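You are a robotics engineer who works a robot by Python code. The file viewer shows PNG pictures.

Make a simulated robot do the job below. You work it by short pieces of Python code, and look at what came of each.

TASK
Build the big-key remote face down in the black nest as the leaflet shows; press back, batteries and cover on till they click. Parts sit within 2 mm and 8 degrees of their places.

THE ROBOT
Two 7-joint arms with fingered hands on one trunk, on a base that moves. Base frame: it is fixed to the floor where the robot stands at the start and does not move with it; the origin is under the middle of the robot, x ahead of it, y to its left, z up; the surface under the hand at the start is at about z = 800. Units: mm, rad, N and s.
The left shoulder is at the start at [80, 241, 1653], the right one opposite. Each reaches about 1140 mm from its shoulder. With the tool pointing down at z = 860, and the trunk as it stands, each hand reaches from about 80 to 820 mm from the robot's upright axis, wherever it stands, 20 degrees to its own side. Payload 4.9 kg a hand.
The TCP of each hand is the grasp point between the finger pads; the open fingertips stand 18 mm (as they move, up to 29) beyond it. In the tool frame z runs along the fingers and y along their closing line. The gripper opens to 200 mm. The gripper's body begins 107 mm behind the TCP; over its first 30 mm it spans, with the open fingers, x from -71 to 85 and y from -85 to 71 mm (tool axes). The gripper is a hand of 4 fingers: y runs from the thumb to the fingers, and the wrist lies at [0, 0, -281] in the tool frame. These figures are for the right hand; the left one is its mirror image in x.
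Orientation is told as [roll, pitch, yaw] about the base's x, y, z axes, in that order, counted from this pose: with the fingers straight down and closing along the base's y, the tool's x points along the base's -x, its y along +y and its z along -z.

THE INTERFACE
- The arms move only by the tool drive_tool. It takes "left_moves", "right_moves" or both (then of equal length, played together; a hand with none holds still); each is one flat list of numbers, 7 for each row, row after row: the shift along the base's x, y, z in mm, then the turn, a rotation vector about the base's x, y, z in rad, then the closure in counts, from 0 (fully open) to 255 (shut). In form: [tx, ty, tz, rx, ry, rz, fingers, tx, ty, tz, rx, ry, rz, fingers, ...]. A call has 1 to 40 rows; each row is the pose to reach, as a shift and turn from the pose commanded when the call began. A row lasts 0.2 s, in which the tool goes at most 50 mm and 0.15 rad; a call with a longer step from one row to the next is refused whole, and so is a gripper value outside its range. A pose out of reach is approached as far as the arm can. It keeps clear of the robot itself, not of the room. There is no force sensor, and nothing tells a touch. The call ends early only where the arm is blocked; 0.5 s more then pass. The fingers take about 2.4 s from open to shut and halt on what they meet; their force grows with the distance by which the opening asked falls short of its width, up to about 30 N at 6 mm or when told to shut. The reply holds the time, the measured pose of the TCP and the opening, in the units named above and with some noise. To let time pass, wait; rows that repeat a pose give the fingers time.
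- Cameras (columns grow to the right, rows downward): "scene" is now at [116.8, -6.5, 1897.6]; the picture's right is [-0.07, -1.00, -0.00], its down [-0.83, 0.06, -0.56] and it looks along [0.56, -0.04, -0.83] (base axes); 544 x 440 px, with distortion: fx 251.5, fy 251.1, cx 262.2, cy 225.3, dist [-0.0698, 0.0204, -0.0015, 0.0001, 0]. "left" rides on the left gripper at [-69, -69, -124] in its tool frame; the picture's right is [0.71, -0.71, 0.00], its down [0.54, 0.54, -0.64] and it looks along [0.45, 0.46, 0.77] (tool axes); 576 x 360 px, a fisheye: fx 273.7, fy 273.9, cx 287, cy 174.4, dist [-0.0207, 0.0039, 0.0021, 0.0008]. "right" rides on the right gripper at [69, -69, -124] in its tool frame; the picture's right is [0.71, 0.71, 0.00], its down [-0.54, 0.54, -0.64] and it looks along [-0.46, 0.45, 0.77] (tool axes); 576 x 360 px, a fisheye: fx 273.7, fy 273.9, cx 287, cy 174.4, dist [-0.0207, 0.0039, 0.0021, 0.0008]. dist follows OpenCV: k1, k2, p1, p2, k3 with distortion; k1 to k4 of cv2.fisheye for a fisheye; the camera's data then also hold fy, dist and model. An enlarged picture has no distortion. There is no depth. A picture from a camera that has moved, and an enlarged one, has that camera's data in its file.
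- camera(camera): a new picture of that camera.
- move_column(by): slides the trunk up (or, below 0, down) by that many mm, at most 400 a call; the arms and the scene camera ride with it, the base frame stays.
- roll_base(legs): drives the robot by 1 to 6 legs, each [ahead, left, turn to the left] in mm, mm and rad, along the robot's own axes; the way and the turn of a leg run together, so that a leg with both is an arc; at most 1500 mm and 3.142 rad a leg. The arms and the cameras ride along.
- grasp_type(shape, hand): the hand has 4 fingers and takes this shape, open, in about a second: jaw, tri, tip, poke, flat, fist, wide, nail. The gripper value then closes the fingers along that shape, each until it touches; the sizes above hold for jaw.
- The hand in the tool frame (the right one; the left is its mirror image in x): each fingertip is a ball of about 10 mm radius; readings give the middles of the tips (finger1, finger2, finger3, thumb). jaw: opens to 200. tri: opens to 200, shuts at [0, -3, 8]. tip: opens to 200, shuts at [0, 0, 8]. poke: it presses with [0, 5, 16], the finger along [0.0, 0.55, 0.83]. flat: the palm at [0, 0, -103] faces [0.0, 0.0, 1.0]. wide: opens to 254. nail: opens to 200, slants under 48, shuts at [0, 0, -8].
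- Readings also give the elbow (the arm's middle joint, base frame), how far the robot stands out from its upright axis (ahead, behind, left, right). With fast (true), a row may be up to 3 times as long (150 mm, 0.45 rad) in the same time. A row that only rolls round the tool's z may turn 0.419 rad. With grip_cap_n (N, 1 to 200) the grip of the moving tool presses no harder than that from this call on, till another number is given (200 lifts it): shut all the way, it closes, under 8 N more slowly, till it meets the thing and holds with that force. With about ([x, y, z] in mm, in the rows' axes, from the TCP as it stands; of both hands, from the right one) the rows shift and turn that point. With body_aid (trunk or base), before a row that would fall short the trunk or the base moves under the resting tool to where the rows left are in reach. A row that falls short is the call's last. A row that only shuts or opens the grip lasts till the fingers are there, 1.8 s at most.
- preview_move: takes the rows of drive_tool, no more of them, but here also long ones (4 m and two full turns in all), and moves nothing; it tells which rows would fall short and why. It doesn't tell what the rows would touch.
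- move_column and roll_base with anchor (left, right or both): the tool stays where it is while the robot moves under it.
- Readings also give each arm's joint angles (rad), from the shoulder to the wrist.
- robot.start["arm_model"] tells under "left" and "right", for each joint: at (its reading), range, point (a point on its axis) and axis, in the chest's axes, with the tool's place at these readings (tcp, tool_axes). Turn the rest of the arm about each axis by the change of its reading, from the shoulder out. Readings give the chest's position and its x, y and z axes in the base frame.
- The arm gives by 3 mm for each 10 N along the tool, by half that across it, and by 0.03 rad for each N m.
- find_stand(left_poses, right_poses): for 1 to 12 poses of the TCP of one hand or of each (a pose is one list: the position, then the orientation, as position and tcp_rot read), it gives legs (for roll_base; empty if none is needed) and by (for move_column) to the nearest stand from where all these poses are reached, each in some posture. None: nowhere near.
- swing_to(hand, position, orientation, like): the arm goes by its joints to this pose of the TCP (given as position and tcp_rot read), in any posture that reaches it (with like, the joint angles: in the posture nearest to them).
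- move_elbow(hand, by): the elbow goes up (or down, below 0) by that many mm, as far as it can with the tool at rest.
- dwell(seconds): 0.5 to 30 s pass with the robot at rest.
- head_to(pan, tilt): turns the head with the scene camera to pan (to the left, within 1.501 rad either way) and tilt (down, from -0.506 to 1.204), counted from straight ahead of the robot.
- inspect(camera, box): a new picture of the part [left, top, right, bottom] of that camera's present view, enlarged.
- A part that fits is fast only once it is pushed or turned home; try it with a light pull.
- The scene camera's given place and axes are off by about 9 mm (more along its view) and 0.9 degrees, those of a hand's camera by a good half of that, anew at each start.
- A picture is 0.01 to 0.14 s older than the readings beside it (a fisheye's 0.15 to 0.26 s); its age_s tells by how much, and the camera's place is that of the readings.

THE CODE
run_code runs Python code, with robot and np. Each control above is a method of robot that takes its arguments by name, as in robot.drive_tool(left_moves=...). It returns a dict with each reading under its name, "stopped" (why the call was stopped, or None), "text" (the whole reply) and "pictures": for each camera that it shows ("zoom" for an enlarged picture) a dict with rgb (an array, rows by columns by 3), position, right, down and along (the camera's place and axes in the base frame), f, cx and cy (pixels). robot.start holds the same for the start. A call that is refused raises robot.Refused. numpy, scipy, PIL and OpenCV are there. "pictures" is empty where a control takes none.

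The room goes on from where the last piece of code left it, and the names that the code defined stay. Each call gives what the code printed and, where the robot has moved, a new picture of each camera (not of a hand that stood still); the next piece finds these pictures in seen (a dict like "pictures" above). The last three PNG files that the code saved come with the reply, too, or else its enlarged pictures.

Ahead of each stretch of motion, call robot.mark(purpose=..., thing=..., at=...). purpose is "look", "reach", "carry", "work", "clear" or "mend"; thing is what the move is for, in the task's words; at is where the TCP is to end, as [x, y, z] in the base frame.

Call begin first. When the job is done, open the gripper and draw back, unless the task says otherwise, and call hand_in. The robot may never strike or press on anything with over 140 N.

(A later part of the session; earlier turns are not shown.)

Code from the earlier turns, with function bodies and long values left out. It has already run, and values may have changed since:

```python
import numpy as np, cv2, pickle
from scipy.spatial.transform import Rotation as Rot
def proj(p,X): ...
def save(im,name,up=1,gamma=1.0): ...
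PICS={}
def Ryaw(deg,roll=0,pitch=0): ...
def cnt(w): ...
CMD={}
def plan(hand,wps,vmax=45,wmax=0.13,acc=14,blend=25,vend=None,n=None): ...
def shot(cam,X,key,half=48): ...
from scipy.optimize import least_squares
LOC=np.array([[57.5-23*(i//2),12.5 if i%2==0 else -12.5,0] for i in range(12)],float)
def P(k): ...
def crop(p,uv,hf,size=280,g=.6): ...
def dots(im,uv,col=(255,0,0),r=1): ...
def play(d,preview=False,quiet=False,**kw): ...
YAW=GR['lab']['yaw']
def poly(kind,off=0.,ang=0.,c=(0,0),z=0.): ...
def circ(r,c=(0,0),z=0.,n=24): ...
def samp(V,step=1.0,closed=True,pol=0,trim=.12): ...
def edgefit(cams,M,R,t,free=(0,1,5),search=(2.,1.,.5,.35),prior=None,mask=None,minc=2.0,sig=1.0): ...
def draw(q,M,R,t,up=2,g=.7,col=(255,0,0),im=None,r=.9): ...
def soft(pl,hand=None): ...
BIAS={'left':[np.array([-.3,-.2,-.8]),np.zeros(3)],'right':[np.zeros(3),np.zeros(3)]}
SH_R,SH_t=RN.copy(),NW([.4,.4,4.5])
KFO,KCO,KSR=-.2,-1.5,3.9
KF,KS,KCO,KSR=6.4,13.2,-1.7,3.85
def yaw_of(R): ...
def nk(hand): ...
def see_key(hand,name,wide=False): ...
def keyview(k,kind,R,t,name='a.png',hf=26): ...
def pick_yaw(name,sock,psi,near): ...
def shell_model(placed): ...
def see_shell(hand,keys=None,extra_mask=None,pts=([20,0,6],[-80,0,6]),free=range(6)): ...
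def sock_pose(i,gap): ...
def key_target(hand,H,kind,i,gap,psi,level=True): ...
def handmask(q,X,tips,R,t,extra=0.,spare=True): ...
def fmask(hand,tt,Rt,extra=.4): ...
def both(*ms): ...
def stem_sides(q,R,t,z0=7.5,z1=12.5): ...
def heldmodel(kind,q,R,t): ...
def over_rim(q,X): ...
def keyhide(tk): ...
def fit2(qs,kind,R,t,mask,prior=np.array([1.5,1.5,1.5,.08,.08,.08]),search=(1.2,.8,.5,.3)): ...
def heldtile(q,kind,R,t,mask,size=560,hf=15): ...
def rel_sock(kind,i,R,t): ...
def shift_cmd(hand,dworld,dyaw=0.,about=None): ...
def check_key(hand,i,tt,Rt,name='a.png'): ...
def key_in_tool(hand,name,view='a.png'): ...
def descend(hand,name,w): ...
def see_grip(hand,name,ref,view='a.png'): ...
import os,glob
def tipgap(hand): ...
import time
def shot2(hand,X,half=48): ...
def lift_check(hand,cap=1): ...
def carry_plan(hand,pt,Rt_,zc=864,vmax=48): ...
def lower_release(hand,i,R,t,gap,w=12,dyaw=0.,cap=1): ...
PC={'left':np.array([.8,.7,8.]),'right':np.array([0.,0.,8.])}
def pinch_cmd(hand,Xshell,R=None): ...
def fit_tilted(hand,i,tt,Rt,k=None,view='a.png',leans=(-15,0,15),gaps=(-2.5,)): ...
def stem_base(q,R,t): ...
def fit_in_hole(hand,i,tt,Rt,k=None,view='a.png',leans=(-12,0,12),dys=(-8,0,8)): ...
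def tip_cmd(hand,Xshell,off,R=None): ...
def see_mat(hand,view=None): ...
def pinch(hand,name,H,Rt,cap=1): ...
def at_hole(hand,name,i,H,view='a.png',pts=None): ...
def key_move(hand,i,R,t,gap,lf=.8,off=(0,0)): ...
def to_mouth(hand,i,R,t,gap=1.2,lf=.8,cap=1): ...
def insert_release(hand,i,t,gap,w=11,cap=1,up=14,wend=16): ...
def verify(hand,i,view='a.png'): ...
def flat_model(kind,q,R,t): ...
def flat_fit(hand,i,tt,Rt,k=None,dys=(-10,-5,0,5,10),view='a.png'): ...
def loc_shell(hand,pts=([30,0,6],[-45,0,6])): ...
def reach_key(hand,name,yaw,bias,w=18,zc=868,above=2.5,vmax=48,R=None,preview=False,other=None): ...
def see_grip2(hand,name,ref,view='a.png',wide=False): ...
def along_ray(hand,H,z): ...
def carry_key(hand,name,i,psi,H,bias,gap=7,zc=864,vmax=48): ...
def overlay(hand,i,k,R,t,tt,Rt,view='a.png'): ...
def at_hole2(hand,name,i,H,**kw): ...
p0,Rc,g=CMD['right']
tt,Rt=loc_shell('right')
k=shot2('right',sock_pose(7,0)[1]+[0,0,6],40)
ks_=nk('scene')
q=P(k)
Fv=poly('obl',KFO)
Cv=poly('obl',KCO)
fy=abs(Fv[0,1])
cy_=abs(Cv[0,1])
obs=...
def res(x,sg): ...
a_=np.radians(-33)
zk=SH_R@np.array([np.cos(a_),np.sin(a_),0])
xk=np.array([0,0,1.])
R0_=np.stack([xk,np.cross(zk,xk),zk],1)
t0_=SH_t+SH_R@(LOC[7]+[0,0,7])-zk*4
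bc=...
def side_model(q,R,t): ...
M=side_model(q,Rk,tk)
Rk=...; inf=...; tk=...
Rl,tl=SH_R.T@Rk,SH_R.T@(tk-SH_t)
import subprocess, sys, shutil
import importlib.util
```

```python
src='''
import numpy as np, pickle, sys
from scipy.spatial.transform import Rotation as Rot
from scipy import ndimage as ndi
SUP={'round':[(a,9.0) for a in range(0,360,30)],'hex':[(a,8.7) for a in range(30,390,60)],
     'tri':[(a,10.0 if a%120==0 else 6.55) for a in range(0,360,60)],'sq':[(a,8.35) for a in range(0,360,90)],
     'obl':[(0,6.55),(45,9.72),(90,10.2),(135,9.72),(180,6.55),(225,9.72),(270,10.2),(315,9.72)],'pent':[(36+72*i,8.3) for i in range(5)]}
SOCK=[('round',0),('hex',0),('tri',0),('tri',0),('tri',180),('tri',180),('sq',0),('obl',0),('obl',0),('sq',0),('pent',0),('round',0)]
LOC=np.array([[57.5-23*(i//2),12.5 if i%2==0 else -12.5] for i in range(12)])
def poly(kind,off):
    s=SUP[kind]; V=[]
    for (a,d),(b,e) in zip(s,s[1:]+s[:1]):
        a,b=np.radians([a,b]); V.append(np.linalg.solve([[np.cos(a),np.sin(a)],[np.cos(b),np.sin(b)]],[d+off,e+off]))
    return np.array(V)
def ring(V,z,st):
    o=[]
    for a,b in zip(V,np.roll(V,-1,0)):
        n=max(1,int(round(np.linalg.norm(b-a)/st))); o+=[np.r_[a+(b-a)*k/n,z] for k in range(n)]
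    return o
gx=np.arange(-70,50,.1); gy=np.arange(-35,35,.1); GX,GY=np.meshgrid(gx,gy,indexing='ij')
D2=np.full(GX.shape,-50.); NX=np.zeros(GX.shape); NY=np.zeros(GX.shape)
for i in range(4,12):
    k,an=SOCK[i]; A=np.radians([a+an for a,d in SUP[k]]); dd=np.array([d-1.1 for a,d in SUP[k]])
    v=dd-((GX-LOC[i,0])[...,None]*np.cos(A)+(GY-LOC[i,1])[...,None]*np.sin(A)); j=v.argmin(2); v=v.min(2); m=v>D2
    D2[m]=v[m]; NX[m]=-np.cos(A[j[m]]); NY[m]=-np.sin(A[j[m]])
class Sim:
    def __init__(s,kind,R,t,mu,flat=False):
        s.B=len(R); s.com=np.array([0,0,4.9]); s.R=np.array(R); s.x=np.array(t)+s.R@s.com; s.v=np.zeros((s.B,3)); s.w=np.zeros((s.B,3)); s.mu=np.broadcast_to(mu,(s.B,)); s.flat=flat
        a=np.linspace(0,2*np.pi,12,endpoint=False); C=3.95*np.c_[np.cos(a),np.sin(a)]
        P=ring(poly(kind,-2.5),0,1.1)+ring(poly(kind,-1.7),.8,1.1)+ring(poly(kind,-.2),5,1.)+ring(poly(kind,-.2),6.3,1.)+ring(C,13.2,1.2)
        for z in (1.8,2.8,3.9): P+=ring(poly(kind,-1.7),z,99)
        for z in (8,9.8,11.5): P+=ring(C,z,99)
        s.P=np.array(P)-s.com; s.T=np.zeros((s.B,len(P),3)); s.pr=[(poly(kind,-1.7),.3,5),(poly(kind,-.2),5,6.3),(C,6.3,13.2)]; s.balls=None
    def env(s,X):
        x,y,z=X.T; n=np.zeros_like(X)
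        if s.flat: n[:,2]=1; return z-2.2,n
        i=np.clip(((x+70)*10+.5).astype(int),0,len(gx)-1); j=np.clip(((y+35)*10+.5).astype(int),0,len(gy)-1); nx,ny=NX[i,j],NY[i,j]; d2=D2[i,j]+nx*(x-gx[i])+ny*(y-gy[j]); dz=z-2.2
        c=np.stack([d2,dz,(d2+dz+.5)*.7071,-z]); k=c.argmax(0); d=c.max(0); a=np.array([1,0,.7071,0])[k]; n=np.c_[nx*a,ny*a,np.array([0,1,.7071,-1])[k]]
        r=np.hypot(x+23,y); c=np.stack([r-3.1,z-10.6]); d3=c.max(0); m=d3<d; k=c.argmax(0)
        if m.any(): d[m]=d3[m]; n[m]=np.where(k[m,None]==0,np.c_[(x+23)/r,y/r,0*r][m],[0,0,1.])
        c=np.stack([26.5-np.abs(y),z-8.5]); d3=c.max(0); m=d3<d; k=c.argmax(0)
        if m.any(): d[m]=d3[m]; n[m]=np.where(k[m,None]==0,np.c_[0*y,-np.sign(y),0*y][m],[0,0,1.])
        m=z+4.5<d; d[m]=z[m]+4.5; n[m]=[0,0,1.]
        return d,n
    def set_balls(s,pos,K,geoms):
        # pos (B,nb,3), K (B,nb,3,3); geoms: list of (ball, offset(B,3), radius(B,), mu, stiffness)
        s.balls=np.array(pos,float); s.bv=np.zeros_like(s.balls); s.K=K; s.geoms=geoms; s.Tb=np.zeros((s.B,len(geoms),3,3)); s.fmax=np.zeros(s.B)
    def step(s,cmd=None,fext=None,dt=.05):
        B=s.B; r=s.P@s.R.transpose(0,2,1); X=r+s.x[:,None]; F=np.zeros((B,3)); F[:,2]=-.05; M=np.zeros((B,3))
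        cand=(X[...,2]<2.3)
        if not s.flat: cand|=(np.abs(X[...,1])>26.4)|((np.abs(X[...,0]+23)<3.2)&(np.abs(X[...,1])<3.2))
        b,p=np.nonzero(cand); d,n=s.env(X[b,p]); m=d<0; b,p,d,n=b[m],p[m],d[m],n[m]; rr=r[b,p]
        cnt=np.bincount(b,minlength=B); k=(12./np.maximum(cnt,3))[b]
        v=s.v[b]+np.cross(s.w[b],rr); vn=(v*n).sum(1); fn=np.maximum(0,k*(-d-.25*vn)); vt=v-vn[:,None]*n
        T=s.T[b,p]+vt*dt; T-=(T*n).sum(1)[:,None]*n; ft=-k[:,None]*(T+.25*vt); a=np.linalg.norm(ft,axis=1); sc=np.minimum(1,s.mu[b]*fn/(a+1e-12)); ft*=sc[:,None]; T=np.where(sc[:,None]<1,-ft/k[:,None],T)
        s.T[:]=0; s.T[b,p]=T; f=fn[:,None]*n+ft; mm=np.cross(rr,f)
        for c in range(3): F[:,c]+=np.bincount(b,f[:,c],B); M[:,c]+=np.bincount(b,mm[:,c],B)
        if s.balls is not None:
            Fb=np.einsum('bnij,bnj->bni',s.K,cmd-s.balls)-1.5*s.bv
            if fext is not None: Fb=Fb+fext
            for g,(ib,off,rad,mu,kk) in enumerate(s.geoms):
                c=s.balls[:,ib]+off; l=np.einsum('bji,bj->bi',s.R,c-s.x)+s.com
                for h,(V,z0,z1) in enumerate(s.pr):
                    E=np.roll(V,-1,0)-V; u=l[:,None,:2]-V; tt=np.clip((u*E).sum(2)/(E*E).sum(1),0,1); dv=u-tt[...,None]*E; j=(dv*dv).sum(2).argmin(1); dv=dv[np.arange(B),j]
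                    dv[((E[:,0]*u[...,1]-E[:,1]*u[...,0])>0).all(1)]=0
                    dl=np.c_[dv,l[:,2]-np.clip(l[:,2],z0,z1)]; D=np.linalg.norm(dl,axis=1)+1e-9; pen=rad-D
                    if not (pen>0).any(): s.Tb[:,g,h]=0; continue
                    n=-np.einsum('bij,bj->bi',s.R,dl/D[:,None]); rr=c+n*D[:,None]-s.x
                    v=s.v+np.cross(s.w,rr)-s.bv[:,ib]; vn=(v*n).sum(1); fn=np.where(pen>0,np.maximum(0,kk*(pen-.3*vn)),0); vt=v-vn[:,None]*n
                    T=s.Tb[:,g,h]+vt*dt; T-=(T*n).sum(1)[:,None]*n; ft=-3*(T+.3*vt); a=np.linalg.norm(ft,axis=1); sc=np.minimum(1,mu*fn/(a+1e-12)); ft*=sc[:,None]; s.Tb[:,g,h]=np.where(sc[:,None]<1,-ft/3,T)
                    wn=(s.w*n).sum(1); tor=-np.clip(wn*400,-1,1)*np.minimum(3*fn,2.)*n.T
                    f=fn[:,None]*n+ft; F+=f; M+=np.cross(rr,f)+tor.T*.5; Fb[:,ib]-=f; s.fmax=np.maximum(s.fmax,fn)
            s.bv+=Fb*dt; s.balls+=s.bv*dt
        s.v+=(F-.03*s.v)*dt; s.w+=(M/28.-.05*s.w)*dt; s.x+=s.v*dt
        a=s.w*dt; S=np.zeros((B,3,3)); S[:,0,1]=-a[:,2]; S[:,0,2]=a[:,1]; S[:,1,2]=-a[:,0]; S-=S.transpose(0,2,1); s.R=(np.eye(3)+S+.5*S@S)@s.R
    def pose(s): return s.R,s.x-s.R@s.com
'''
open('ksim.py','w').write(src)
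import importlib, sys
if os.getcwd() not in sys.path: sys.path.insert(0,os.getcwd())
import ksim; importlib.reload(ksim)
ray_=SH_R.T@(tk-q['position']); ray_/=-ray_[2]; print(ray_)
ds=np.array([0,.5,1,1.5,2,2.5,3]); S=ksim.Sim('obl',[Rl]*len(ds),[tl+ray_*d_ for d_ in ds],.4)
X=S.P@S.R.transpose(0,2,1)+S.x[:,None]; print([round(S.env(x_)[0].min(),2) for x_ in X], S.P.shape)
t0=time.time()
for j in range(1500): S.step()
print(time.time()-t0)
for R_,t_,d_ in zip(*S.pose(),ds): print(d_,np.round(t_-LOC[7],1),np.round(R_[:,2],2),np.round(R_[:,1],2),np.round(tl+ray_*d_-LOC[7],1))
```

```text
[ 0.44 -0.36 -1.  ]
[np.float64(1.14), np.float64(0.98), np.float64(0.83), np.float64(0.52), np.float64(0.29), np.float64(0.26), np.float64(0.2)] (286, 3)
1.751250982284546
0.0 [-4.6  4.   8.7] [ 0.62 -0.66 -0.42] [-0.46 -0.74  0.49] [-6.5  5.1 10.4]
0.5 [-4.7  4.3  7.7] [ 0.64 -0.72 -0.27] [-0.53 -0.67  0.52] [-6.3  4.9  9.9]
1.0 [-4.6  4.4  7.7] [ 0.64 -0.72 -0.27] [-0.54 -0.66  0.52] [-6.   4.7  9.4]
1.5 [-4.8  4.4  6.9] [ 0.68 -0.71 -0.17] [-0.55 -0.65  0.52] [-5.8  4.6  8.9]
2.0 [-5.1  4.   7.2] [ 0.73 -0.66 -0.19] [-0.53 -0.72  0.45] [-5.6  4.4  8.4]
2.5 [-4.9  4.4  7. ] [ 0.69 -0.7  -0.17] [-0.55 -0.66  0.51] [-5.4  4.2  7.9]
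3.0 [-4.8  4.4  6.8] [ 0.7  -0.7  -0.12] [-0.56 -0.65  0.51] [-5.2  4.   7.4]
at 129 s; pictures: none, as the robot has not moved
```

```python
S=ksim.Sim('obl',[Rl],[tl+ray_*3.0],.4)
for j in range(1500): S.step()
Rs0,ts0=S.pose(); Rs0,ts0=Rs0[0],ts0[0]
for nm,V in (('cap0',poly('obl',KCO,z=.8)),('flange',poly('obl',KFO,z=5.6)),('stemtop',circ(4,z=13.2,n=4))): print(nm,np.round(ts0+V@Rs0.T-LOC[7],1).tolist())
pickle.dump((Rs0,ts0),open('k0.pkl','wb'))
src='''
import os; os.environ['OPENBLAS_NUM_THREADS']='1'
from ksim import *
def Kmat(az):
    o=np.array([np.cos(az),np.sin(az),0]); w=np.array([-o[1],o[0],0]); z=np.array([0,0,1.]); u=-1.1*o+.55*z
    return np.linalg.inv(np.outer(w,w)*.8+np.outer(o,o)*.3+np.outer(z,z)*.3+np.outer(u,u)),o
def run(W,R0,t0,mu,nail,az=np.radians(4.5),speed=.1,flat=False,kind='obl',trace=False):
    # W (B,k,3) way points of the ball middle
    B=len(W); S=Sim(kind,np.broadcast_to(R0,(B,3,3)).copy(),np.broadcast_to(t0,(B,3)).copy(),mu,flat); K,o=Kmat(az)
    S.set_balls(W[:,:1],np.broadcast_to(K,(B,1,3,3)),[(0,np.zeros((B,3)),np.full(B,10.),1.0,2.5),(0,np.tile(o*1.0+[0,0,-9.8],(B,1)),np.where(nail,2.5,0.),.6,5.)])
    tr=[]
    for j in range(W.shape[1]-1):
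        n=int(np.linalg.norm(W[:,j+1]-W[:,j],axis=1).max()/speed/.05/(1.8 if j==W.shape[1]-2 else 1))+1
        for i in range(n):
            S.step((W[:,j]+(W[:,j+1]-W[:,j])*(i+1)/n)[:,None])
            if trace and i%200==0: tr.append((S.balls[:,0].copy(),)+S.pose())
    S.balls=None
    for i in range(700): S.step()
    return S.pose()+(S.fmax,tr)
def free(W):
    s=np.linspace(0,1,12)[:,None]; ok=True
    for a,b in zip(W,W[1:]):
        p=a+(b-a)*s; ok&=(np.hypot(np.hypot(p[:,0]+23,p[:,1]),np.maximum(0,p[:,2]-19))>12.3).all()&(np.hypot(np.maximum(0,26.5-np.abs(p[:,1])),p[:,2]-8.5)>10.5).all()&(p[:,2]>15).all()
    return ok
if __name__=='__main__':
    seed=int(sys.argv[1]); rng=np.random.default_rng(seed); R0,t0=pickle.load(open('k0.pkl','rb')); c=np.r_[LOC[7],0]; out=[]
    for it in range(int(sys.argv[2])):
        Ws=[]
        while len(Ws)<100:
            p=np.array([rng.uniform(-12,3),rng.uniform(-8,6),rng.uniform(19,26)]); a=np.radians(rng.uniform(100,230)); L=rng.uniform(3,16); e=p+[L*np.cos(a),L*np.sin(a),-rng.uniform(0,8)]
            b=np.radians(rng.uniform(100,260)); l=rng.uniform(0,7)
            W=np.array([np.r_[p[:2],28.5],p,e,e+[l*np.cos(b),l*np.sin(b),11]])+c
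            if free(W): Ws.append(W)
        W=np.array(Ws); mu=rng.uniform(.3,.6,len(W)); nail=rng.random(len(W))<.5; W2=W.copy(); W2[nail,:,2]+=1.2
        R,t,f,_=run(W2,R0,t0,mu,nail); out+=list(zip(W-c,mu,nail,R,t-c,f)); pickle.dump(out,open('out%d.pkl'%seed,'wb'))
'''
open('ks1.py','w').write(src)
procs=[subprocess.Popen([sys.executable,'ks1.py',str(s_),'6'],stderr=open('err%d.txt'%s_,'w')) for s_ in (1,2)]
time.sleep(100); print([p_.poll() for p_ in procs],open('err1.txt').read(),glob.glob('out*.pkl'))
```

```text
cap0 [[-5.8, 1.1, 14.1], [-7.8, -0.8, 13.4], [-10.3, -2.5, 8.6], [-10.0, -1.8, 5.9], [-2.7, 6.6, -0.8], [-0.7, 8.5, -0.1], [1.8, 10.2, 4.7], [1.5, 9.5, 7.5]]
flange [[-2.1, -2.3, 15.2], [-5.0, -5.0, 14.2], [-8.0, -7.0, 8.3], [-7.6, -6.0, 4.4], [0.4, 3.2, -2.9], [3.2, 5.9, -2.0], [6.3, 8.0, 3.9], [5.9, 7.0, 7.9]]
stemtop [[6.2, -3.7, 8.6], [2.2, -7.4, 7.3], [2.7, -6.0, 1.8], [6.7, -2.2, 3.2]]
[None, None]  ['out1.pkl', 'out2.pkl']
at 129 s; pictures: none, as the robot has not moved
```

```python
for p_ in procs: p_.wait()
out=sum([pickle.load(open('out%d.pkl'%s_,'rb')) for s_ in (1,2)],[]); up=np.array([o[3][2,2] for o in out]); print(len(out),np.histogram(up,[-1,-.6,0,.2,.5,.8,.95,1.01]))
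for o in sorted(out,key=lambda o:-o[3][2,2])[:45]:
    W,mu,nl,R_,t_,f=o; print(np.round(W[1],1),np.round(W[2],1),np.round(W[3]-W[2],0),round(mu,2),int(nl),'up',round(R_[2,2],2),'t',np.round(t_,1),'yaw',round(np.degrees(np.arctan2(R_[1,1],R_[0,1]))),'f',round(f,1))
```

```text
1200 (array([  1, 773, 190, 156,  58,  13,   9]), array([-1.  , -0.6 ,  0.  ,  0.2 ,  0.5 ,  0.8 ,  0.95,  1.01]))
[-4.5 -7.5 19.7] [-18.3  -4.6  16.3] [-0.  1. 11.] 0.38 0 up 1.0 t [-3.2  6.9  2.2] yaw -144 f 3.5
[-9.1 -2.2 20.9] [-22.2   2.   17.1] [-1. -6. 11.] 0.6 0 up 1.0 t [-1.2  4.6  2.2] yaw -157 f 2.1
[-6.7 -2.1 22.2] [-22.    2.   15.4] [-5.  2. 11.] 0.59 1 up 1.0 t [1.5 1.8 2.2] yaw -145 f 2.8
[-4.6 -3.7 24.6] [-15.   -1.1  17. ] [-2. -4. 11.] 0.48 1 up 1.0 t [6.6 7.2 2.2] yaw -176 f 3.1
[-7.6 -7.7 23.2] [-19.5   2.7  16.7] [-5. -2. 11.] 0.39 0 up 1.0 t [1.  7.6 2.2] yaw -174 f 2.0
[-6.4 -3.2 19.7] [-21.7  -1.2  16.2] [-0. -0. 11.] 0.56 1 up 1.0 t [-0.7  3.2  2.2] yaw -139 f 2.9
[-5.7 -7.1 19.4] [-16.6  -2.   15.7] [-1.  2. 11.] 0.44 0 up 1.0 t [-2.6  5.   2.2] yaw -150 f 4.0
[-9.7 -1.4 22.8] [-16.3  -3.   16.9] [-1.  3. 11.] 0.4 1 up 1.0 t [ 1.5 13.1  2.2] yaw -116 f 2.2
[-6.6 -4.9 19.8] [-21.6  -3.2  19.7] [-4. -6. 11.] 0.52 0 up 1.0 t [-3.1  5.   2.2] yaw -159 f 2.9
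[-9.2 -1.8 23.1] [-18.9  -1.2  15.7] [-3. -1. 11.] 0.53 1 up 0.95 t [1.2 8.  1.8] yaw -109 f 2.7
[-5.2 -6.1 20.8] [-19.   -2.2  19.7] [-3.  4. 11.] 0.55 1 up 0.94 t [-3.7  4.8  2.2] yaw 178 f 3.5
[-7.6 -6.8 20.3] [-20.9  -2.2  17.5] [-1. -3. 11.] 0.31 1 up 0.93 t [3.9 2.9 1.2] yaw -179 f 1.5
[-4.9 -6.9 20.8] [-17.   -4.4  17.7] [-5. -1. 11.] 0.41 0 up 0.93 t [-4.6  5.8  3.1] yaw -145 f 3.0
[-7.  -8.  20.5] [-14.5  -1.1  17.4] [-1. -1. 11.] 0.35 0 up 0.93 t [3.9 4.8 1.6] yaw -146 f 2.7
[-3.2 -4.  21.5] [-16.7  -0.2  16.6] [-2.  5. 11.] 0.57 0 up 0.9 t [-7.9  6.3  3.8] yaw -142 f 4.2
[-9.2 -4.8 20.9] [-23.9  -1.1  15.4] [-6. -0. 11.] 0.36 1 up 0.89 t [3.9 5.6 2.2] yaw -117 f 1.6
[-6.6 -1.8 21. ] [-20.6  -2.5  15.3] [-1.  1. 11.] 0.34 1 up 0.86 t [0.2 8.5 1.9] yaw -93 f 2.7
[-4.2 -3.1 22.9] [-20.   -1.   18.8] [-3. -6. 11.] 0.5 0 up 0.86 t [-8.   6.2  4.2] yaw -133 f 2.8
[-4.9 -5.2 21.3] [-17.8  -0.8  20.1] [-2. -3. 11.] 0.51 1 up 0.84 t [-4.3  4.6  2.9] yaw -166 f 3.4
[-8.4 -1.9 22.9] [-23.8  -0.6  16.2] [-3.  6. 11.] 0.38 1 up 0.82 t [0.9 7.6 2.7] yaw -112 f 1.6
[-1.2 -3.5 23.9] [-15.6  -1.   18. ] [-3.  1. 11.] 0.37 1 up 0.82 t [-4.6  5.7  3.3] yaw -171 f 3.2
[-2.  -5.7 25. ] [-15.4 -11.7  20. ] [-1. -1. 11.] 0.32 0 up 0.8 t [0.1 7.  2.7] yaw -110 f 1.7
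[-10.   -1.2  21.5] [-20.7   0.5  16.4] [-6.  1. 11.] 0.42 0 up 0.78 t [3.9 7.1 3.2] yaw -100 f 2.1
[-3.7 -4.  25.3] [-16.4   1.1  20.4] [-6. -1. 11.] 0.49 1 up 0.78 t [-5.1  5.9  3.7] yaw -165 f 2.5
[-1.6 -7.7 22.4] [-15.   -0.1  20.9] [-2. -6. 11.] 0.36 1 up 0.78 t [-4.2  7.   3.7] yaw -174 f 1.4
[-2.6 -8.  20.2] [-10.   -3.7  18.8] [-2.  6. 11.] 0.3 1 up 0.76 t [-4.2  6.5  3.7] yaw -163 f 2.6
[-0.8 -7.4 21.9] [-7.   1.  20.6] [-1.  1. 11.] 0.48 0 up 0.74 t [-5.3  6.1  4. ] yaw -160 f 2.7
[-4.3 -7.  21.5] [-18.8  -1.   20.5] [-4. -3. 11.] 0.58 1 up 0.74 t [-4.9  6.4  3.8] yaw -179 f 1.8
[-3.3 -7.4 24.1] [-11.4  -1.3  19.3] [-2.  5. 11.] 0.42 1 up 0.72 t [-4.7  7.3  4.2] yaw -176 f 2.3
[-9.6 -4.2 21. ] [-21.2   1.7  16.5] [-1.  0. 11.] 0.5 1 up 0.7 t [-5.1  6.3  4.2] yaw -159 f 1.5
[-1.9 -6.5 19.5] [-9.3 -0.3 18.1] [-1.  1. 11.] 0.56 0 up 0.7 t [-5.5  4.5 -0.7] yaw -149 f 3.3
[-8.6 -7.9 21.6] [-17.1   0.4  19.2] [-5.  2. 11.] 0.59 1 up 0.7 t [-3.7  7.4  4.1] yaw -169 f 1.5
[-4.  -5.5 25.6] [-11.7  -1.9  18.3] [-0.  2. 11.] 0.37 1 up 0.69 t [-4.   7.2  4.1] yaw -166 f 2.5
[-8.2 -3.6 22.3] [-20.1  -2.8  17.9] [-1.  6. 11.] 0.44 0 up 0.67 t [2.2 8.9 4. ] yaw -79 f 2.2
[-4.8 -5.1 22.7] [-15.8  -4.5  19.9] [-1.  2. 11.] 0.52 1 up 0.66 t [-4.1  5.9  4.6] yaw -148 f 2.7
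[-1.3 -6.4 22.7] [-6.   0.7 16.7] [-2. -1. 11.] 0.6 1 up 0.66 t [-5.7  5.5 -0. ] yaw -156 f 3.5
[-3.7 -7.  23.3] [-13.6   0.4  22.4] [-2.  1. 11.] 0.53 0 up 0.66 t [-5.4  6.7  4.4] yaw -168 f 1.8
[-4.3 -6.  20.8] [-15.9  -0.7  16.4] [-2. -3. 11.] 0.56 1 up 0.66 t [-5.5  4.7 -0.9] yaw -145 f 3.3
[-3.8 -4.8 19. ] [-12.6  -0.5  16.3] [-4.  1. 11.] 0.31 0 up 0.66 t [-5.2  4.7 -0.9] yaw -143 f 3.3
[ 1.9 -1.8 20.9] [-11.8  -0.3  18.7] [-3. -2. 11.] 0.5 1 up 0.64 t [-8.6  5.   1.2] yaw -140 f 3.1
[ 2. -3. 20.] [-13.4  -3.   17.2] [-1.  0. 11.] 0.59 0 up 0.63 t [-6.   4.   0.1] yaw -140 f 3.3
[-0.4 -2.8 22. ] [-9.7 -0.2 15.8] [-2. -6. 11.] 0.56 1 up 0.61 t [-8.3  5.2 -0.5] yaw -139 f 3.6
[-1.6 -3.6 20.6] [-12.5  -1.   16. ] [-1.  0. 11.] 0.37 1 up 0.61 t [-6.7  4.3 -0.5] yaw -147 f 3.0
[-0.3 -7.  21.1] [-2.5  2.4 16.2] [-0. -2. 11.] 0.49 0 up 0.6 t [-5.3  5.9  0.7] yaw -153 f 3.3
[-0.5 -5.4 21.9] [-13.7  -4.7  17.3] [-3.  5. 11.] 0.45 0 up 0.6 t [-9.1  4.6  0.8] yaw -139 f 3.5
at 129 s; pictures: none, as the robot has not moved
```

```python
src='''
import os; os.environ['OPENBLAS_NUM_THREADS']='1'
from ksim import *
def Kb(az,sg):
    o=sg*np.c_[np.cos(az),np.sin(az),0*az]; w=np.c_[-o[:,1],o[:,0],0*az]; z=np.tile([0,0,1.],(len(az),1)); u=-1.0*o+.5*z; ou=lambda a:a[:,:,None]*a[:,None]
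    return np.linalg.inv(ou(w)*.8+ou(o)*.3+ou(z)*.3+ou(u)),o
def balls(q):
    # q: x,y,z,az,a,dz
    o=np.c_[np.cos(q[:,3]),np.sin(q[:,3]),0*q[:,3]]*q[:,4:5]+np.outer(q[:,5],[0,0,1.]); return np.stack([q[:,:3]+o,q[:,:3]-o],1)
def run(Q,R0,t0,mu,nail,F=None,sq=None,speed=.1,flat=False,kind='obl',settle=600,keep=False,trace=False,mup=1.0):
    B=len(Q); S=Sim(kind,np.broadcast_to(R0,(B,3,3)).copy(),np.broadcast_to(t0,(B,3)).copy(),mu,flat); K1,o1=Kb(Q[:,1,3],1); K2,o2=Kb(Q[:,1,3],-1); nr=np.where(nail,2.5,0.); z3=np.zeros((B,3)); ten=np.full(B,9.8)
    S.set_balls(balls(Q[:,0]),np.stack([K1,K2],1),[(0,z3,ten,mup,2.5),(1,z3,ten,mup,2.5),(0,o1*1+[0,0,-9.8],nr,.6,5.),(1,o2*3.5+[0,0,-9.3],nr,.6,5.)])
    da=np.zeros(B); tr=[]
    for j in range(Q.shape[1]-1):
        n=int(np.linalg.norm(balls(Q[:,j+1])-balls(Q[:,j]),axis=2).max()/speed/.05/(2 if j in(0,Q.shape[1]-2) else 1))+1
        if sq and j==sq[0]: n=1500
        for i in range(n):
            q=Q[:,j]+(Q[:,j+1]-Q[:,j])*(i+1)/n
            if sq and sq[0]<=j<sq[1]:
                q[:,4]-=da; f=np.einsum('bnij,bnj->bni',S.K,balls(q)-S.balls); o=np.c_[np.cos(q[:,3]),np.sin(q[:,3]),0*da]; fs=.5*((f[:,1]-f[:,0])*o).sum(1)
                da+=np.where(q[:,4]>9.8,np.clip((F-fs)*.02,-.004,.008),0)
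            S.step(balls(q))
            if trace and i%200==0: tr.append((j,S.balls.copy())+S.pose())
    if not keep: S.balls=None
    for i in range(settle): S.step(balls(q))
    return S.pose()+(S.fmax,tr,S.balls)
def free(Q,nailm=.5):
    s=np.linspace(0,1,8)[:,None]
    for a,b in zip(Q,Q[1:]):
        p=balls(a+(b-a)*s).reshape(-1,3)
        if not((np.hypot(np.hypot(p[:,0]+23,p[:,1]),np.maximum(0,p[:,2]-19))>12.3).all()&(np.hypot(np.maximum(0,26.5-np.abs(p[:,1])),np.maximum(0,p[:,2]-8.5))>10+nailm).all()&(p[:,2]>14.6).all()): return False
    return True
if __name__=='__main__':
    seed=int(sys.argv[1]); rng=np.random.default_rng(seed); R0,t0=pickle.load(open('k0.pkl','rb')); c=np.r_[LOC[7],0,0,0,0]; out=[]
    for it in range(int(sys.argv[2])):
        Qs=[]
        while len(Qs)<100:
            q=np.array([rng.uniform(-6,3),rng.uniform(-7,6),rng.uniform(14.6,19),np.radians(rng.uniform(-35,75)),21,rng.uniform(-2.5,2.5)])+c
            q2=q.copy(); q2[4]=15; Q=np.array([q+[0,0,11,0,0,0],q,q,q+[0,0,9,0,0,0]])
            if free(Q) and free(np.array([q,q2])): Qs.append(Q)
        Q=np.array(Qs); mu=rng.uniform(.3,.6,len(Q)); nail=rng.random(len(Q))<.5; F=rng.choice([1.,2.],len(Q))
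        R,t,f,_,b=run(Q,R0,t0,mu,nail,F,(1,9),keep=True,settle=300); out+=list(zip(Q-c,mu,nail,R,t-c[:3],F,b-c[:3])); pickle.dump(out,open('out%d.pkl'%seed,'wb'))
'''
open('ks2.py','w').write(src)
procs=[subprocess.Popen([sys.executable,'ks2.py',str(s_),'4'],stderr=open('err%d.txt'%s_,'w')) for s_ in (3,4)]
for p_ in procs: p_.wait()
print(open('err3.txt').read()[-600:])
out=sum([pickle.load(open('out%d.pkl'%s_,'rb')) for s_ in (3,4)],[]); com=np.array([(o[4]+o[3]@[0,0,4.9])[2] for o in out]); ok=com>11; print(len(out),ok.mean())
A=np.array([np.r_[o[0][1,:3],np.degrees(o[0][1,3]),o[0][1,5]] for o in out]); sc=np.array([1.5,1.5,1.2,10,1.5])
wgt=np.exp(-.5*(((A[:,None]-A[None])/sc)**2).sum(2)); pr=(wgt@ok)/(wgt.sum(1)+1)
for j in np.argsort(-pr)[:25]:
    o=out[j]; print(np.round(A[j],1),'p',round(pr[j],2),'ok',ok[j],'nail',int(o[2]),'F',o[5],'stem',np.round(o[3][:,2],2),'long',np.round(o[3][:,1],2),'dz',round(o[6][:,2].mean()-com[j],1),'gap',round(np.linalg.norm(o[6][0]-o[6][1]),1))
```

```text
800 0.09625
[ -5.9  -1.2  18.2 -18.2   1.9] p 0.72 ok True nail 1 F 1.0 stem [ 0.71 -0.7  -0.11] long [-0.56 -0.65  0.52] dz 12.0 gap 24.4
[ -4.8  -1.2  17.8 -15.5   0.7] p 0.68 ok True nail 0 F 2.0 stem [ 0.72 -0.68 -0.13] long [-0.53 -0.66  0.53] dz 11.6 gap 24.2
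[ -3.4  -1.3  16.8 -11.5   0.9] p 0.67 ok True nail 1 F 1.0 stem [ 0.72 -0.67 -0.18] long [-0.5  -0.68  0.54] dz 11.1 gap 25.4
[ -6.   -1.3  17.2 -11.7   1.2] p 0.66 ok True nail 1 F 1.0 stem [ 0.72 -0.68 -0.12] long [-0.54 -0.67  0.51] dz 11.5 gap 25.0
[ -6.   -2.5  18.7 -16.9   1.4] p 0.65 ok True nail 1 F 2.0 stem [ 0.7  -0.71 -0.12] long [-0.57 -0.65  0.5 ] dz 12.4 gap 23.5
[-3.8 -0.9 15.  -8.8 -0. ] p 0.65 ok True nail 0 F 2.0 stem [ 0.64 -0.72 -0.27] long [-0.5  -0.66  0.56] dz 9.6 gap 27.2
[-3.7 -0.7 16.1 -6.2  0.4] p 0.65 ok True nail 1 F 2.0 stem [ 0.71 -0.67 -0.22] long [-0.5  -0.7   0.52] dz 10.2 gap 26.2
[ -3.9  -1.6  15.9 -11.9  -0.3] p 0.64 ok False nail 1 F 1.0 stem [ 0.65 -0.72 -0.22] long [-0.52 -0.64  0.57] dz 18.6 gap 19.6
[-2.7 -2.6 16.1 -6.2  0.5] p 0.63 ok True nail 1 F 2.0 stem [ 0.69 -0.69 -0.23] long [-0.5  -0.68  0.54] dz 11.2 gap 24.8
[-5.9 -1.6 18.2 -7.1  1.3] p 0.63 ok True nail 0 F 2.0 stem [ 0.72 -0.69 -0.05] long [-0.6  -0.66  0.46] dz 11.9 gap 23.8
[ -5.4  -0.4  18.2 -14.5   1.1] p 0.61 ok True nail 0 F 1.0 stem [ 0.75 -0.66 -0.06] long [-0.55 -0.67  0.5 ] dz 11.8 gap 24.2
[-2.4 -1.9 16.4 -4.1 -0.6] p 0.61 ok True nail 1 F 2.0 stem [ 0.68 -0.67 -0.28] long [-0.47 -0.7   0.55] dz 11.1 gap 25.2
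[-4.8  0.8 15.4 -8.5  0.7] p 0.61 ok True nail 1 F 2.0 stem [ 0.74 -0.63 -0.23] long [-0.46 -0.72  0.52] dz 9.5 gap 26.3
[-3.6 -2.1 15.4 -0.  -0.7] p 0.6 ok False nail 1 F 1.0 stem [ 0.68 -0.71 -0.17] long [-0.55 -0.65  0.52] dz 18.3 gap 19.6
[-2.9 -2.5 16.1  2.9  0.5] p 0.6 ok True nail 1 F 1.0 stem [ 0.7  -0.7  -0.17] long [-0.52 -0.66  0.55] dz 11.0 gap 25.9
[-3.6 -1.5 17.3 -5.5  2.3] p 0.58 ok True nail 0 F 2.0 stem [ 0.7  -0.7  -0.11] long [-0.56 -0.64  0.53] dz 12.4 gap 23.7
[ -3.9  -2.4  18.4 -12.8   1.8] p 0.58 ok True nail 1 F 1.0 stem [ 0.68 -0.72 -0.13] long [-0.57 -0.63  0.53] dz 13.0 gap 23.2
[-4.8  0.1 16.5 -8.1  1.5] p 0.58 ok True nail 0 F 1.0 stem [ 0.74 -0.66 -0.11] long [-0.53 -0.68  0.51] dz 10.3 gap 26.2
[-2.  -1.6 16.3 -2.9 -1.1] p 0.58 ok True nail 0 F 1.0 stem [ 0.67 -0.69 -0.28] long [-0.46 -0.68  0.57] dz 11.0 gap 26.2
[-4.7 -1.  16.5 -9.  -0.9] p 0.57 ok True nail 1 F 2.0 stem [ 0.63 -0.74 -0.25] long [-0.53 -0.64  0.55] dz 11.2 gap 25.1
[-2.9 -1.6 17.3 -7.7  2.1] p 0.55 ok True nail 1 F 1.0 stem [ 0.7  -0.7  -0.17] long [-0.51 -0.65  0.57] dz 13.8 gap 22.5
[-4.5 -2.8 18.4 -9.9 -0.2] p 0.55 ok True nail 1 F 1.0 stem [ 0.71 -0.69 -0.16] long [-0.55 -0.68  0.49] dz 12.2 gap 23.9
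[-3.3 -2.2 16.5  6.9  0.9] p 0.55 ok True nail 0 F 2.0 stem [ 0.73 -0.67 -0.12] long [-0.52 -0.66  0.54] dz 10.6 gap 25.7
[ -4.   -2.1  18.8 -17.   -0.5] p 0.55 ok True nail 1 F 1.0 stem [ 0.7  -0.7  -0.15] long [-0.55 -0.66  0.51] dz 12.6 gap 23.5
[-4.2  0.1 15.9 -3.2 -1.3] p 0.54 ok True nail 1 F 2.0 stem [ 0.69 -0.66 -0.31] long [-0.42 -0.71  0.56] dz 10.3 gap 26.4
at 129 s; pictures: none, as the robot has not moved
```

```python
import ks2; importlib.reload(ks2)
# side-lying rest states on the flat, stem toward +x
def side_R(el): e=np.radians(el); zk=np.array([np.cos(e),0,np.sin(e)]); yk=np.array([0,1.,0]); return np.stack([np.cross(yk,zk),yk,zk],1)
S=ksim.Sim('obl',[side_R(-20),side_R(20)],[[-5,0,11.],[-5,0,7.5]],.4,flat=True)
for j in range(1500): S.step()
RS,TS=S.pose()
for R_,t_ in zip(RS,TS):
    f_=t_+R_@[0,0,5.65]; t_-=[f_[0],f_[1],0]; print(np.round(R_[:,2],2),np.round(t_,1),np.round(t_+poly('obl',KFO,z=5.6)@R_.T,1)[[3,2]])
pickle.dump((RS,TS),open('k1.pkl','wb'))
src='''
from ks2 import *
seed=int(sys.argv[1]); st=int(sys.argv[3]); rng=np.random.default_rng(seed); RS,TS=pickle.load(open('k1.pkl','rb')); out=[]
for it in range(int(sys.argv[2])):
    Qs=[]; PP=[]
    for b in range(100):
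        a=rng.uniform(13,18); x0=rng.uniform(-3,4); dp=rng.uniform(.5,3); L=rng.uniform(8,20); dz=rng.uniform(0,6)
        hs=max(12.4+np.sqrt(max(0,96-(a-10)**2)),15.3+np.sqrt(max(0,96-(a-7.1)**2)) if a<16.9 else 0)-.6
        q=np.array([x0,0,hs-dp,np.pi/2,a,0]); m=q+[-L*.5,0,-dz*.3,0,0,0]; e=q+[-L,0,-dz,0,0,0]
        if e[2]<14.7: e[2]=14.7
        Qs.append([q+[0,0,6,0,0,0],q,m,e,e+[0,0,9,0,3,0]]); PP.append([a,x0,dp,L,dz,q[2]])
    Q=np.array(Qs); mu=rng.uniform(.25,.6,len(Q)); nail=rng.random(len(Q))<.5; Q=Q+(rng.normal(size=(len(Q),1,6))*[.4,.5,.4,.03,.2,.3])
    R,t,f,_,b=run(Q,RS[st],TS[st],mu,nail,flat=True); out+=list(zip(np.array(PP),mu,nail,R,t,f)); pickle.dump(out,open('out%d.pkl'%seed,'wb'))
'''
open('ks3.py','w').write(src)
procs=[subprocess.Popen([sys.executable,'ks3.py',str(s_),'3',str(s_-5)],stderr=open('err%d.txt'%s_,'w')) for s_ in (5,6)]
for p_ in procs: p_.wait()
print(open('err5.txt').read()[-600:])
for s_ in (5,6):
    out=pickle.load(open('out%d.pkl'%s_,'rb')); ok=np.array([o[3][2,2]>.97 for o in out]); A=np.array([o[0] for o in out]); mu=np.array([o[1] for o in out]); print('state',s_-5,ok.mean())
    for j,nm in enumerate(['a','x0','dp','L','dz']):
        qq=np.quantile(A[:,j],[0,.25,.5,.75,1]); print(nm,np.round(qq,1),[round(ok[(A[:,j]>=a_)&(A[:,j]<=b_)].mean(),2) for a_,b_ in zip(qq,qq[1:])])
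    print('mu',[round(ok[(mu>=a_)&(mu<a_+.09)].mean(),2) for a_ in (.25,.34,.43,.52)],'nail',[round(ok[np.array([o[2] for o in out])==v].mean(),2) for v in (0,1)])
```

```text
[1.   0.   0.08] [-5.6 -0.   8.1] [[-0.5  7.1 14.9]
 [-0.3 10.  12. ]]
[0.94 0.   0.34] [-5.3 -0.   6.5] [[-2.2  7.1 14.4]
 [-1.2 10.  11.6]]

state 0 0.8466666666666667
a [13.  14.2 15.4 16.7 18. ] [np.float64(0.85), np.float64(0.87), np.float64(0.8), np.float64(0.87)]
x0 [-3.  -1.2  0.6  2.4  4. ] [np.float64(0.76), np.float64(0.75), np.float64(0.88), np.float64(1.0)]
dp [0.5 1.1 1.7 2.4 3. ] [np.float64(0.95), np.float64(0.85), np.float64(0.89), np.float64(0.69)]
L [ 8.  10.7 13.9 16.9 20. ] [np.float64(0.84), np.float64(0.8), np.float64(0.88), np.float64(0.87)]
dz [0.  1.3 2.8 4.2 6. ] [np.float64(0.89), np.float64(0.91), np.float64(0.79), np.float64(0.8)]
mu [np.float64(0.79), np.float64(0.77), np.float64(0.95), np.float64(0.91)] nail [np.float64(0.81), np.float64(0.88)]
state 1 0.8866666666666667
a [13.  14.4 15.8 16.9 18. ] [np.float64(0.91), np.float64(0.95), np.float64(0.8), np.float64(0.89)]
x0 [-3.  -1.4  0.4  2.6  4. ] [np.float64(0.76), np.float64(0.88), np.float64(0.92), np.float64(0.99)]
dp [0.5 1.1 1.8 2.4 3. ] [np.float64(0.92), np.float64(0.92), np.float64(0.89), np.float64(0.81)]
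L [ 8.1 10.9 13.8 16.6 20. ] [np.float64(0.84), np.float64(0.91), np.float64(0.85), np.float64(0.95)]
dz [0.  1.6 3.1 4.5 6. ] [np.float64(0.93), np.float64(0.89), np.float64(0.84), np.float64(0.88)]
mu [np.float64(0.8), np.float64(0.94), np.float64(0.95), np.float64(0.9)] nail [np.float64(0.88), np.float64(0.9)]
at 129 s; pictures: none, as the robot has not moved
```

```python
src='''
from ks2 import *
R0,t0=pickle.load(open('k0.pkl','rb')); c=np.r_[LOC[7],0,0,0,0]; X=t0+(Sim('obl',[R0],[t0],.4).P+[0,0,4.9])@R0.T
def touch(q):
    b=balls(q[None])[0]; h=[]
    for p in b:
        d2=96-((X[:,:2]-p[:2])**2).sum(1); h.append(np.where(d2>0,X[:,2]+np.sqrt(np.maximum(d2,0)),0).max())
    return h
def make(p):
    u,v,az,a,dp,dzr,L,di,dz,dy,dzr2=p; az=np.radians(az); o=np.array([np.cos(az),np.sin(az)]); n=np.array([o[1],-o[0]])
    q=np.r_[np.array([-1,.5])+u*n+v*o,0,az,a,dzr]+c; h=touch(q); q[2]=max(h[0]-dzr,h[1]+dzr)-dp
    d=np.array([np.cos(np.radians(di)),np.sin(np.radians(di))]); m=q+np.r_[L*.5*d,-dz*.5,np.radians(dy)*.5,0,(dzr2-dzr)*.5]; e=q+np.r_[L*d,-dz,np.radians(dy),0,dzr2-dzr]
    return np.array([q+[0,0,dp+2,0,0,0],q,m,e,e+[0,0,9,0,2,0]])
if __name__=='__main__':
  seed=int(sys.argv[1]); rng=np.random.default_rng(seed); out=[]
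  for it in range(int(sys.argv[2])):
    Qs=[]; PP=[]
    while len(Qs)<100:
        p=[rng.uniform(-1,5),rng.uniform(-2,4),rng.uniform(15,65),rng.uniform(12,17),rng.uniform(1,6),rng.uniform(-3,1),rng.uniform(5,16),rng.uniform(100,200),rng.uniform(-1,4),rng.uniform(-25,25),rng.uniform(-2,2)]
        Q=make(p)
        if free(Q): Qs.append(Q); PP.append(p)
    Q=np.array(Qs); mu=rng.uniform(.25,.6,len(Q)); nail=rng.random(len(Q))<.5
    R,t,f,_,b=run(Q,R0,t0,mu,nail); out+=list(zip(np.array(PP),mu,nail,R,t-c[:3],f)); pickle.dump(out,open('out%d.pkl'%seed,'wb'))
'''
open('ks4.py','w').write(src)
procs=[subprocess.Popen([sys.executable,'ks4.py',str(s_),'6'],stderr=open('err%d.txt'%s_,'w')) for s_ in (7,8)]
for p_ in procs: p_.wait()
print(open('err7.txt').read()[-600:])
out=sum([pickle.load(open('out%d.pkl'%s_,'rb')) for s_ in (7,8)],[]); up=np.array([o[3][2,2] for o in out]); print(np.histogram(up,[-1,-.6,0,.2,.5,.8,.95,1.01])[0]); ok=up>.9; A=np.array([o[0] for o in out])
for j,nm in enumerate('u,v,az,a,dp,dzr,L,di,dz,dy,dzr2'.split(',')):
    qq=np.quantile(A[:,j],[0,.25,.5,.75,1]); print(nm,np.round(qq,1),[float(round(ok[(A[:,j]>=a_)&(A[:,j]<=b_)].mean(),2)) for a_,b_ in zip(qq,qq[1:])])
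```

```text
[  0 312 201 349 276  40  22]
u [-1.   0.5  1.9  3.3  5. ] [0.02, 0.05, 0.02, 0.02]
v [-1.9  1.4  2.6  3.4  4. ] [0.02, 0.03, 0.03, 0.03]
az [15.  25.5 35.8 47.9 65. ] [0.01, 0.04, 0.04, 0.03]
a [12.  12.8 13.6 14.7 17. ] [0.01, 0.02, 0.04, 0.04]
dp [1.  1.6 2.4 3.4 6. ] [0.04, 0.03, 0.04, 0.0]
dzr [-3.  -1.3 -0.4  0.4  1. ] [0.04, 0.03, 0.03, 0.01]
L [ 5.   6.9  9.1 12.1 15.9] [0.0, 0.0, 0.02, 0.09]
di [100.2 131.6 149.1 172.1 199.9] [0.01, 0.05, 0.04, 0.01]
dz [-1.  -0.2  0.7  1.9  4. ] [0.02, 0.02, 0.04, 0.03]
dy [-25.  -13.1  -1.7  10.   24.9] [0.05, 0.04, 0.02, 0.01]
dzr2 [-2.  -0.9 -0.1  0.8  2. ] [0.05, 0.03, 0.01, 0.01]
at 129 s; pictures: none, as the robot has not moved
```

```python
src='''
from ks2 import *
seed=int(sys.argv[1]); rng=np.random.default_rng(seed); R0,t0=pickle.load(open('k0.pkl','rb')); c=np.r_[LOC[7],0,0,0,0]; out=[]
for it in range(int(sys.argv[2])):
    Qs=[]
    while len(Qs)<100:
        q=np.array([rng.uniform(-5.5,-1),rng.uniform(-4,1.5),rng.uniform(14.6,18),np.radians(rng.uniform(-22,12)),18,rng.uniform(-1.5,1.5)])+c
        q2=q.copy(); q2[4]=12.5; Q=np.array([q+[0,0,8,0,0,0],q,q,q+[0,0,9,0,0,0]])
        if free(Q) and free(np.array([q,q2])): Qs.append(Q)
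    Q=np.array(Qs); mu=rng.uniform(.3,.6,len(Q)); nail=rng.random(len(Q))<.5; F=np.full(len(Q),1.); mup=rng.uniform(.5,1.1,len(Q))
    R,t,f,_,b=run(Q,R0,t0,mu,nail,F,(1,9),keep=True,settle=300,mup=mup); out+=list(zip(Q-c,mup,nail,R,t-c[:3],F,b-c[:3])); pickle.dump(out,open('out%d.pkl'%seed,'wb'))
'''
open('ks5.py','w').write(src)
procs=[subprocess.Popen([sys.executable,'ks5.py',str(s_),'5'],stderr=open('err%d.txt'%s_,'w')) for s_ in (9,10)]
for p_ in procs: p_.wait()
print(open('err9.txt').read()[-600:])
out=sum([pickle.load(open('out%d.pkl'%s_,'rb')) for s_ in (9,10)],[]); com=np.array([(o[4]+o[3]@[0,0,4.9])[2] for o in out]); ok=com>11; print(len(out),ok.mean())
A=np.array([np.r_[o[0][1,:3],np.degrees(o[0][1,3]),o[0][1,5]] for o in out]); sc=np.array([1.,.7,.7,6,1.2]); mup=np.array([o[1] for o in out])
print([round(ok[(mup>a_)&(mup<a_+.1)].mean(),2) for a_ in np.arange(.5,1.1,.1)])
wgt=np.exp(-.5*(((A[:,None]-A[None])/sc)**2).sum(2)); pr=(wgt@ok)/(wgt.sum(1)+1)
for j in np.argsort(-pr)[:16]:
    o=out[j]; print(np.round(A[j],1),'p',round(pr[j],2),'ok',ok[j],'nail',int(o[2]),'mu',round(o[1],2),'stem',np.round(o[3][:,2],2),'long',np.round(o[3][:,1],2),'gap',round(np.linalg.norm(o[6][0]-o[6][1]),1),np.round(o[6].mean(0),1))
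print(np.round(A[ok&(mup<.7)],1))
```

```text
1000 0.313
code133:19: RuntimeWarning: Mean of empty slice.
  print([round(ok[(mup>a_)&(mup<a_+.1)].mean(),2) for a_ in np.arange(.5,1.1,.1)])
numpy/_core/_methods.py:144: RuntimeWarning: invalid value encountered in scalar divide
  ret = ret.dtype.type(ret / rcount)
[np.float64(0.01), np.float64(0.05), np.float64(0.17), np.float64(0.46), np.float64(0.56), np.float64(0.66), np.float64(nan)]
[ -5.3  -3.   17.6 -18.4   1.5] p 0.69 ok True nail 1 mu 0.68 stem [ 0.72 -0.69 -0.08] long [-0.56 -0.66  0.5 ] gap 24.5 [-5.4 -3.  26.1]
[ -5.4  -3.8  17.7 -15.9   1. ] p 0.67 ok True nail 0 mu 1.09 stem [ 0.71 -0.7  -0.11] long [-0.56 -0.65  0.51] gap 24.2 [-5.5 -3.7 26.2]
[ -5.2  -3.8  17.9 -15.7   1. ] p 0.66 ok True nail 1 mu 0.71 stem [ 0.71 -0.69 -0.11] long [-0.57 -0.66  0.5 ] gap 24.0 [-5.3 -3.8 26.3]
[ -4.5  -3.1  17.3 -18.2   1.4] p 0.64 ok True nail 1 mu 0.93 stem [ 0.72 -0.68 -0.11] long [-0.55 -0.66  0.5 ] gap 24.9 [-4.6 -3.1 25.7]
[ -5.3  -3.2  17.8 -13.4   1.4] p 0.63 ok True nail 0 mu 0.71 stem [ 0.71 -0.69 -0.08] long [-0.58 -0.65  0.49] gap 24.3 [-5.4 -3.2 26.2]
[ -2.6  -1.9  15.9 -10.9   0.9] p 0.61 ok True nail 0 mu 0.98 stem [ 0.73 -0.66 -0.17] long [-0.47 -0.67  0.57] gap 25.8 [-2.7 -1.9 24.4]
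[ -1.9  -2.2  16.2 -11.4   1.5] p 0.61 ok True nail 1 mu 0.81 stem [ 0.74 -0.66 -0.13] long [-0.49 -0.67  0.56] gap 23.8 [-2.  -2.2 24.6]
[ -3.2  -1.8  16.8 -11.3   1.4] p 0.61 ok True nail 0 mu 0.94 stem [ 0.72 -0.68 -0.14] long [-0.51 -0.66  0.55] gap 25.2 [-3.3 -1.8 25.3]
[ -2.6  -2.2  15.5 -10.2   0.9] p 0.6 ok True nail 1 mu 1.05 stem [ 0.73 -0.66 -0.18] long [-0.47 -0.67  0.58] gap 26.2 [-2.7 -2.2 24. ]
[ -4.5  -2.3  17.  -15.3   1.4] p 0.6 ok True nail 0 mu 0.58 stem [ 0.73 -0.68 -0.07] long [-0.56 -0.65  0.51] gap 24.4 [-4.6 -2.3 25.5]
[ -3.1  -1.9  16.2 -11.9   0.4] p 0.59 ok True nail 0 mu 0.74 stem [ 0.72 -0.67 -0.19] long [-0.5  -0.68  0.54] gap 25.4 [-3.1 -1.9 24.6]
[ -3.3  -2.4  15.8 -13.7   1. ] p 0.59 ok True nail 1 mu 1.1 stem [ 0.71 -0.68 -0.2 ] long [-0.49 -0.67  0.55] gap 26.4 [-3.4 -2.4 24.2]
[ -1.7  -2.5  15.5 -11.5   0.4] p 0.59 ok True nail 0 mu 0.61 stem [ 0.8  -0.58 -0.14] long [-0.42 -0.72  0.56] gap 24.5 [-1.7 -2.5 24. ]
[ -2.5  -2.2  17.1 -12.4   0.9] p 0.59 ok True nail 0 mu 0.98 stem [ 0.69 -0.69 -0.19] long [-0.5  -0.66  0.56] gap 24.2 [-2.6 -2.2 25.5]
[ -2.1  -2.2  15.5 -10.    0.8] p 0.59 ok False nail 0 mu 0.51 stem [ 0.92 -0.23  0.33] long [-0.37 -0.79  0.49] gap 19.7 [-2.1 -2.2 24.5]
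[ -2.8  -2.4  15.9 -12.1  -0.1] p 0.58 ok True nail 0 mu 0.92 stem [ 0.67 -0.69 -0.26] long [-0.49 -0.68  0.55] gap 26.1 [-2.8 -2.4 24.4]
[[ -5.3  -3.   17.6 -18.4   1.5]
 [ -2.6  -2.4  17.8 -14.1  -0.8]
 [ -1.7  -2.5  15.5 -11.5   0.4]
 [ -3.4  -1.6  17.7  -9.3   0.7]
 [ -4.5  -2.3  17.  -15.3   1.4]
 [ -3.3   1.   15.    1.1   0.2]
 [ -3.2  -1.5  16.9 -10.7  -0.6]
 [ -4.   -2.2  17.5 -14.7  -0.3]
 [ -5.2  -1.   16.8 -12.6   0.8]
 [ -3.8  -3.5  17.7  -9.5   0.4]]
at 129 s; pictures: none, as the robot has not moved
```

```python
hand='right'; PC[hand]=np.array([-.6,1.1,8.]); BIAS[hand][0]=np.array([-1.5,4.6,-1.0])
p0,Rc,g=CMD[hand]; Ra=Ryaw(-101+np.degrees(YAW)); c=LOC[7]
e=pinch_cmd(hand,c+[-2.9,-2.0,17.5],Ra)
robot.mark(purpose='mend',thing='orange key',at=[float(x) for x in e])
play({hand:soft(plan(hand,[(e+[0,0,11],Ra,cnt(17)),(e,Ra,cnt(17))],vmax=9,wmax=.1,acc=5,blend=4))},grip_cap_n=200)
tt,Rt=loc_shell(hand)
print('pinch',SH_R.T@(tt+Rt@PC[hand]-SH_t)-c)
def draw_key3(k,Rl_,tl_,kind='obl',view='a.png',hf=24):
    q=P(k); R=SH_R@Rl_; t=SH_t+SH_R@tl_; M=np.vstack([samp(poly(kind,o_,z=z_),.6,trim=0) for o_,z_ in ((KCO,.8),(KFO,5),(KFO,6.3))]+[samp(circ(3.95,z=13.2),.6,trim=0)])
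    uv=proj(q,t+R@[0,0,6])[0]; hf=hf*q['f']/((t-q['position'])@q['along']); s=900/(2*hf); save(dots(crop(q,uv,hf,900),(proj(q,t+M[:,:3]@R.T)-uv)*s+449.5,(255,0,0),.9),view)
k=shot2(hand,sock_pose(7,0)[1]+[0,0,6],48); draw_key3(k,Rs0,ts0)
```

```text
right t 130.5 pos [871.5 172.2 838.1] err [ 1.18  0.87 -2.14] rpy [  -0.23   -0.17 -104.28] rerr [-0.11  0.26 -0.05] w 15.5 q [-0.215, 0.297, -0.742, 1.415, 0.201, -1.637, 1.196] chestz 1552.6
  tips [[143.0, 0.4, -10.4], [0.0, 17.9, 8.3], [-142.7, 0.4, -10.9], [-0.6, -17.9, 7.7]]
shell seen off by [ 0.29 -0.42 -0.17] [ 0.01 -0.12  0.06] {'n': 457, 'med': 0.032, 'inl': 0.97}
bias [-1.3   5.93 -1.5 ] [-0.13  0.38 -0.06]
pinch [-2.83 -0.69 16.99]
at 130 s; pictures: scene, right, a.png
```

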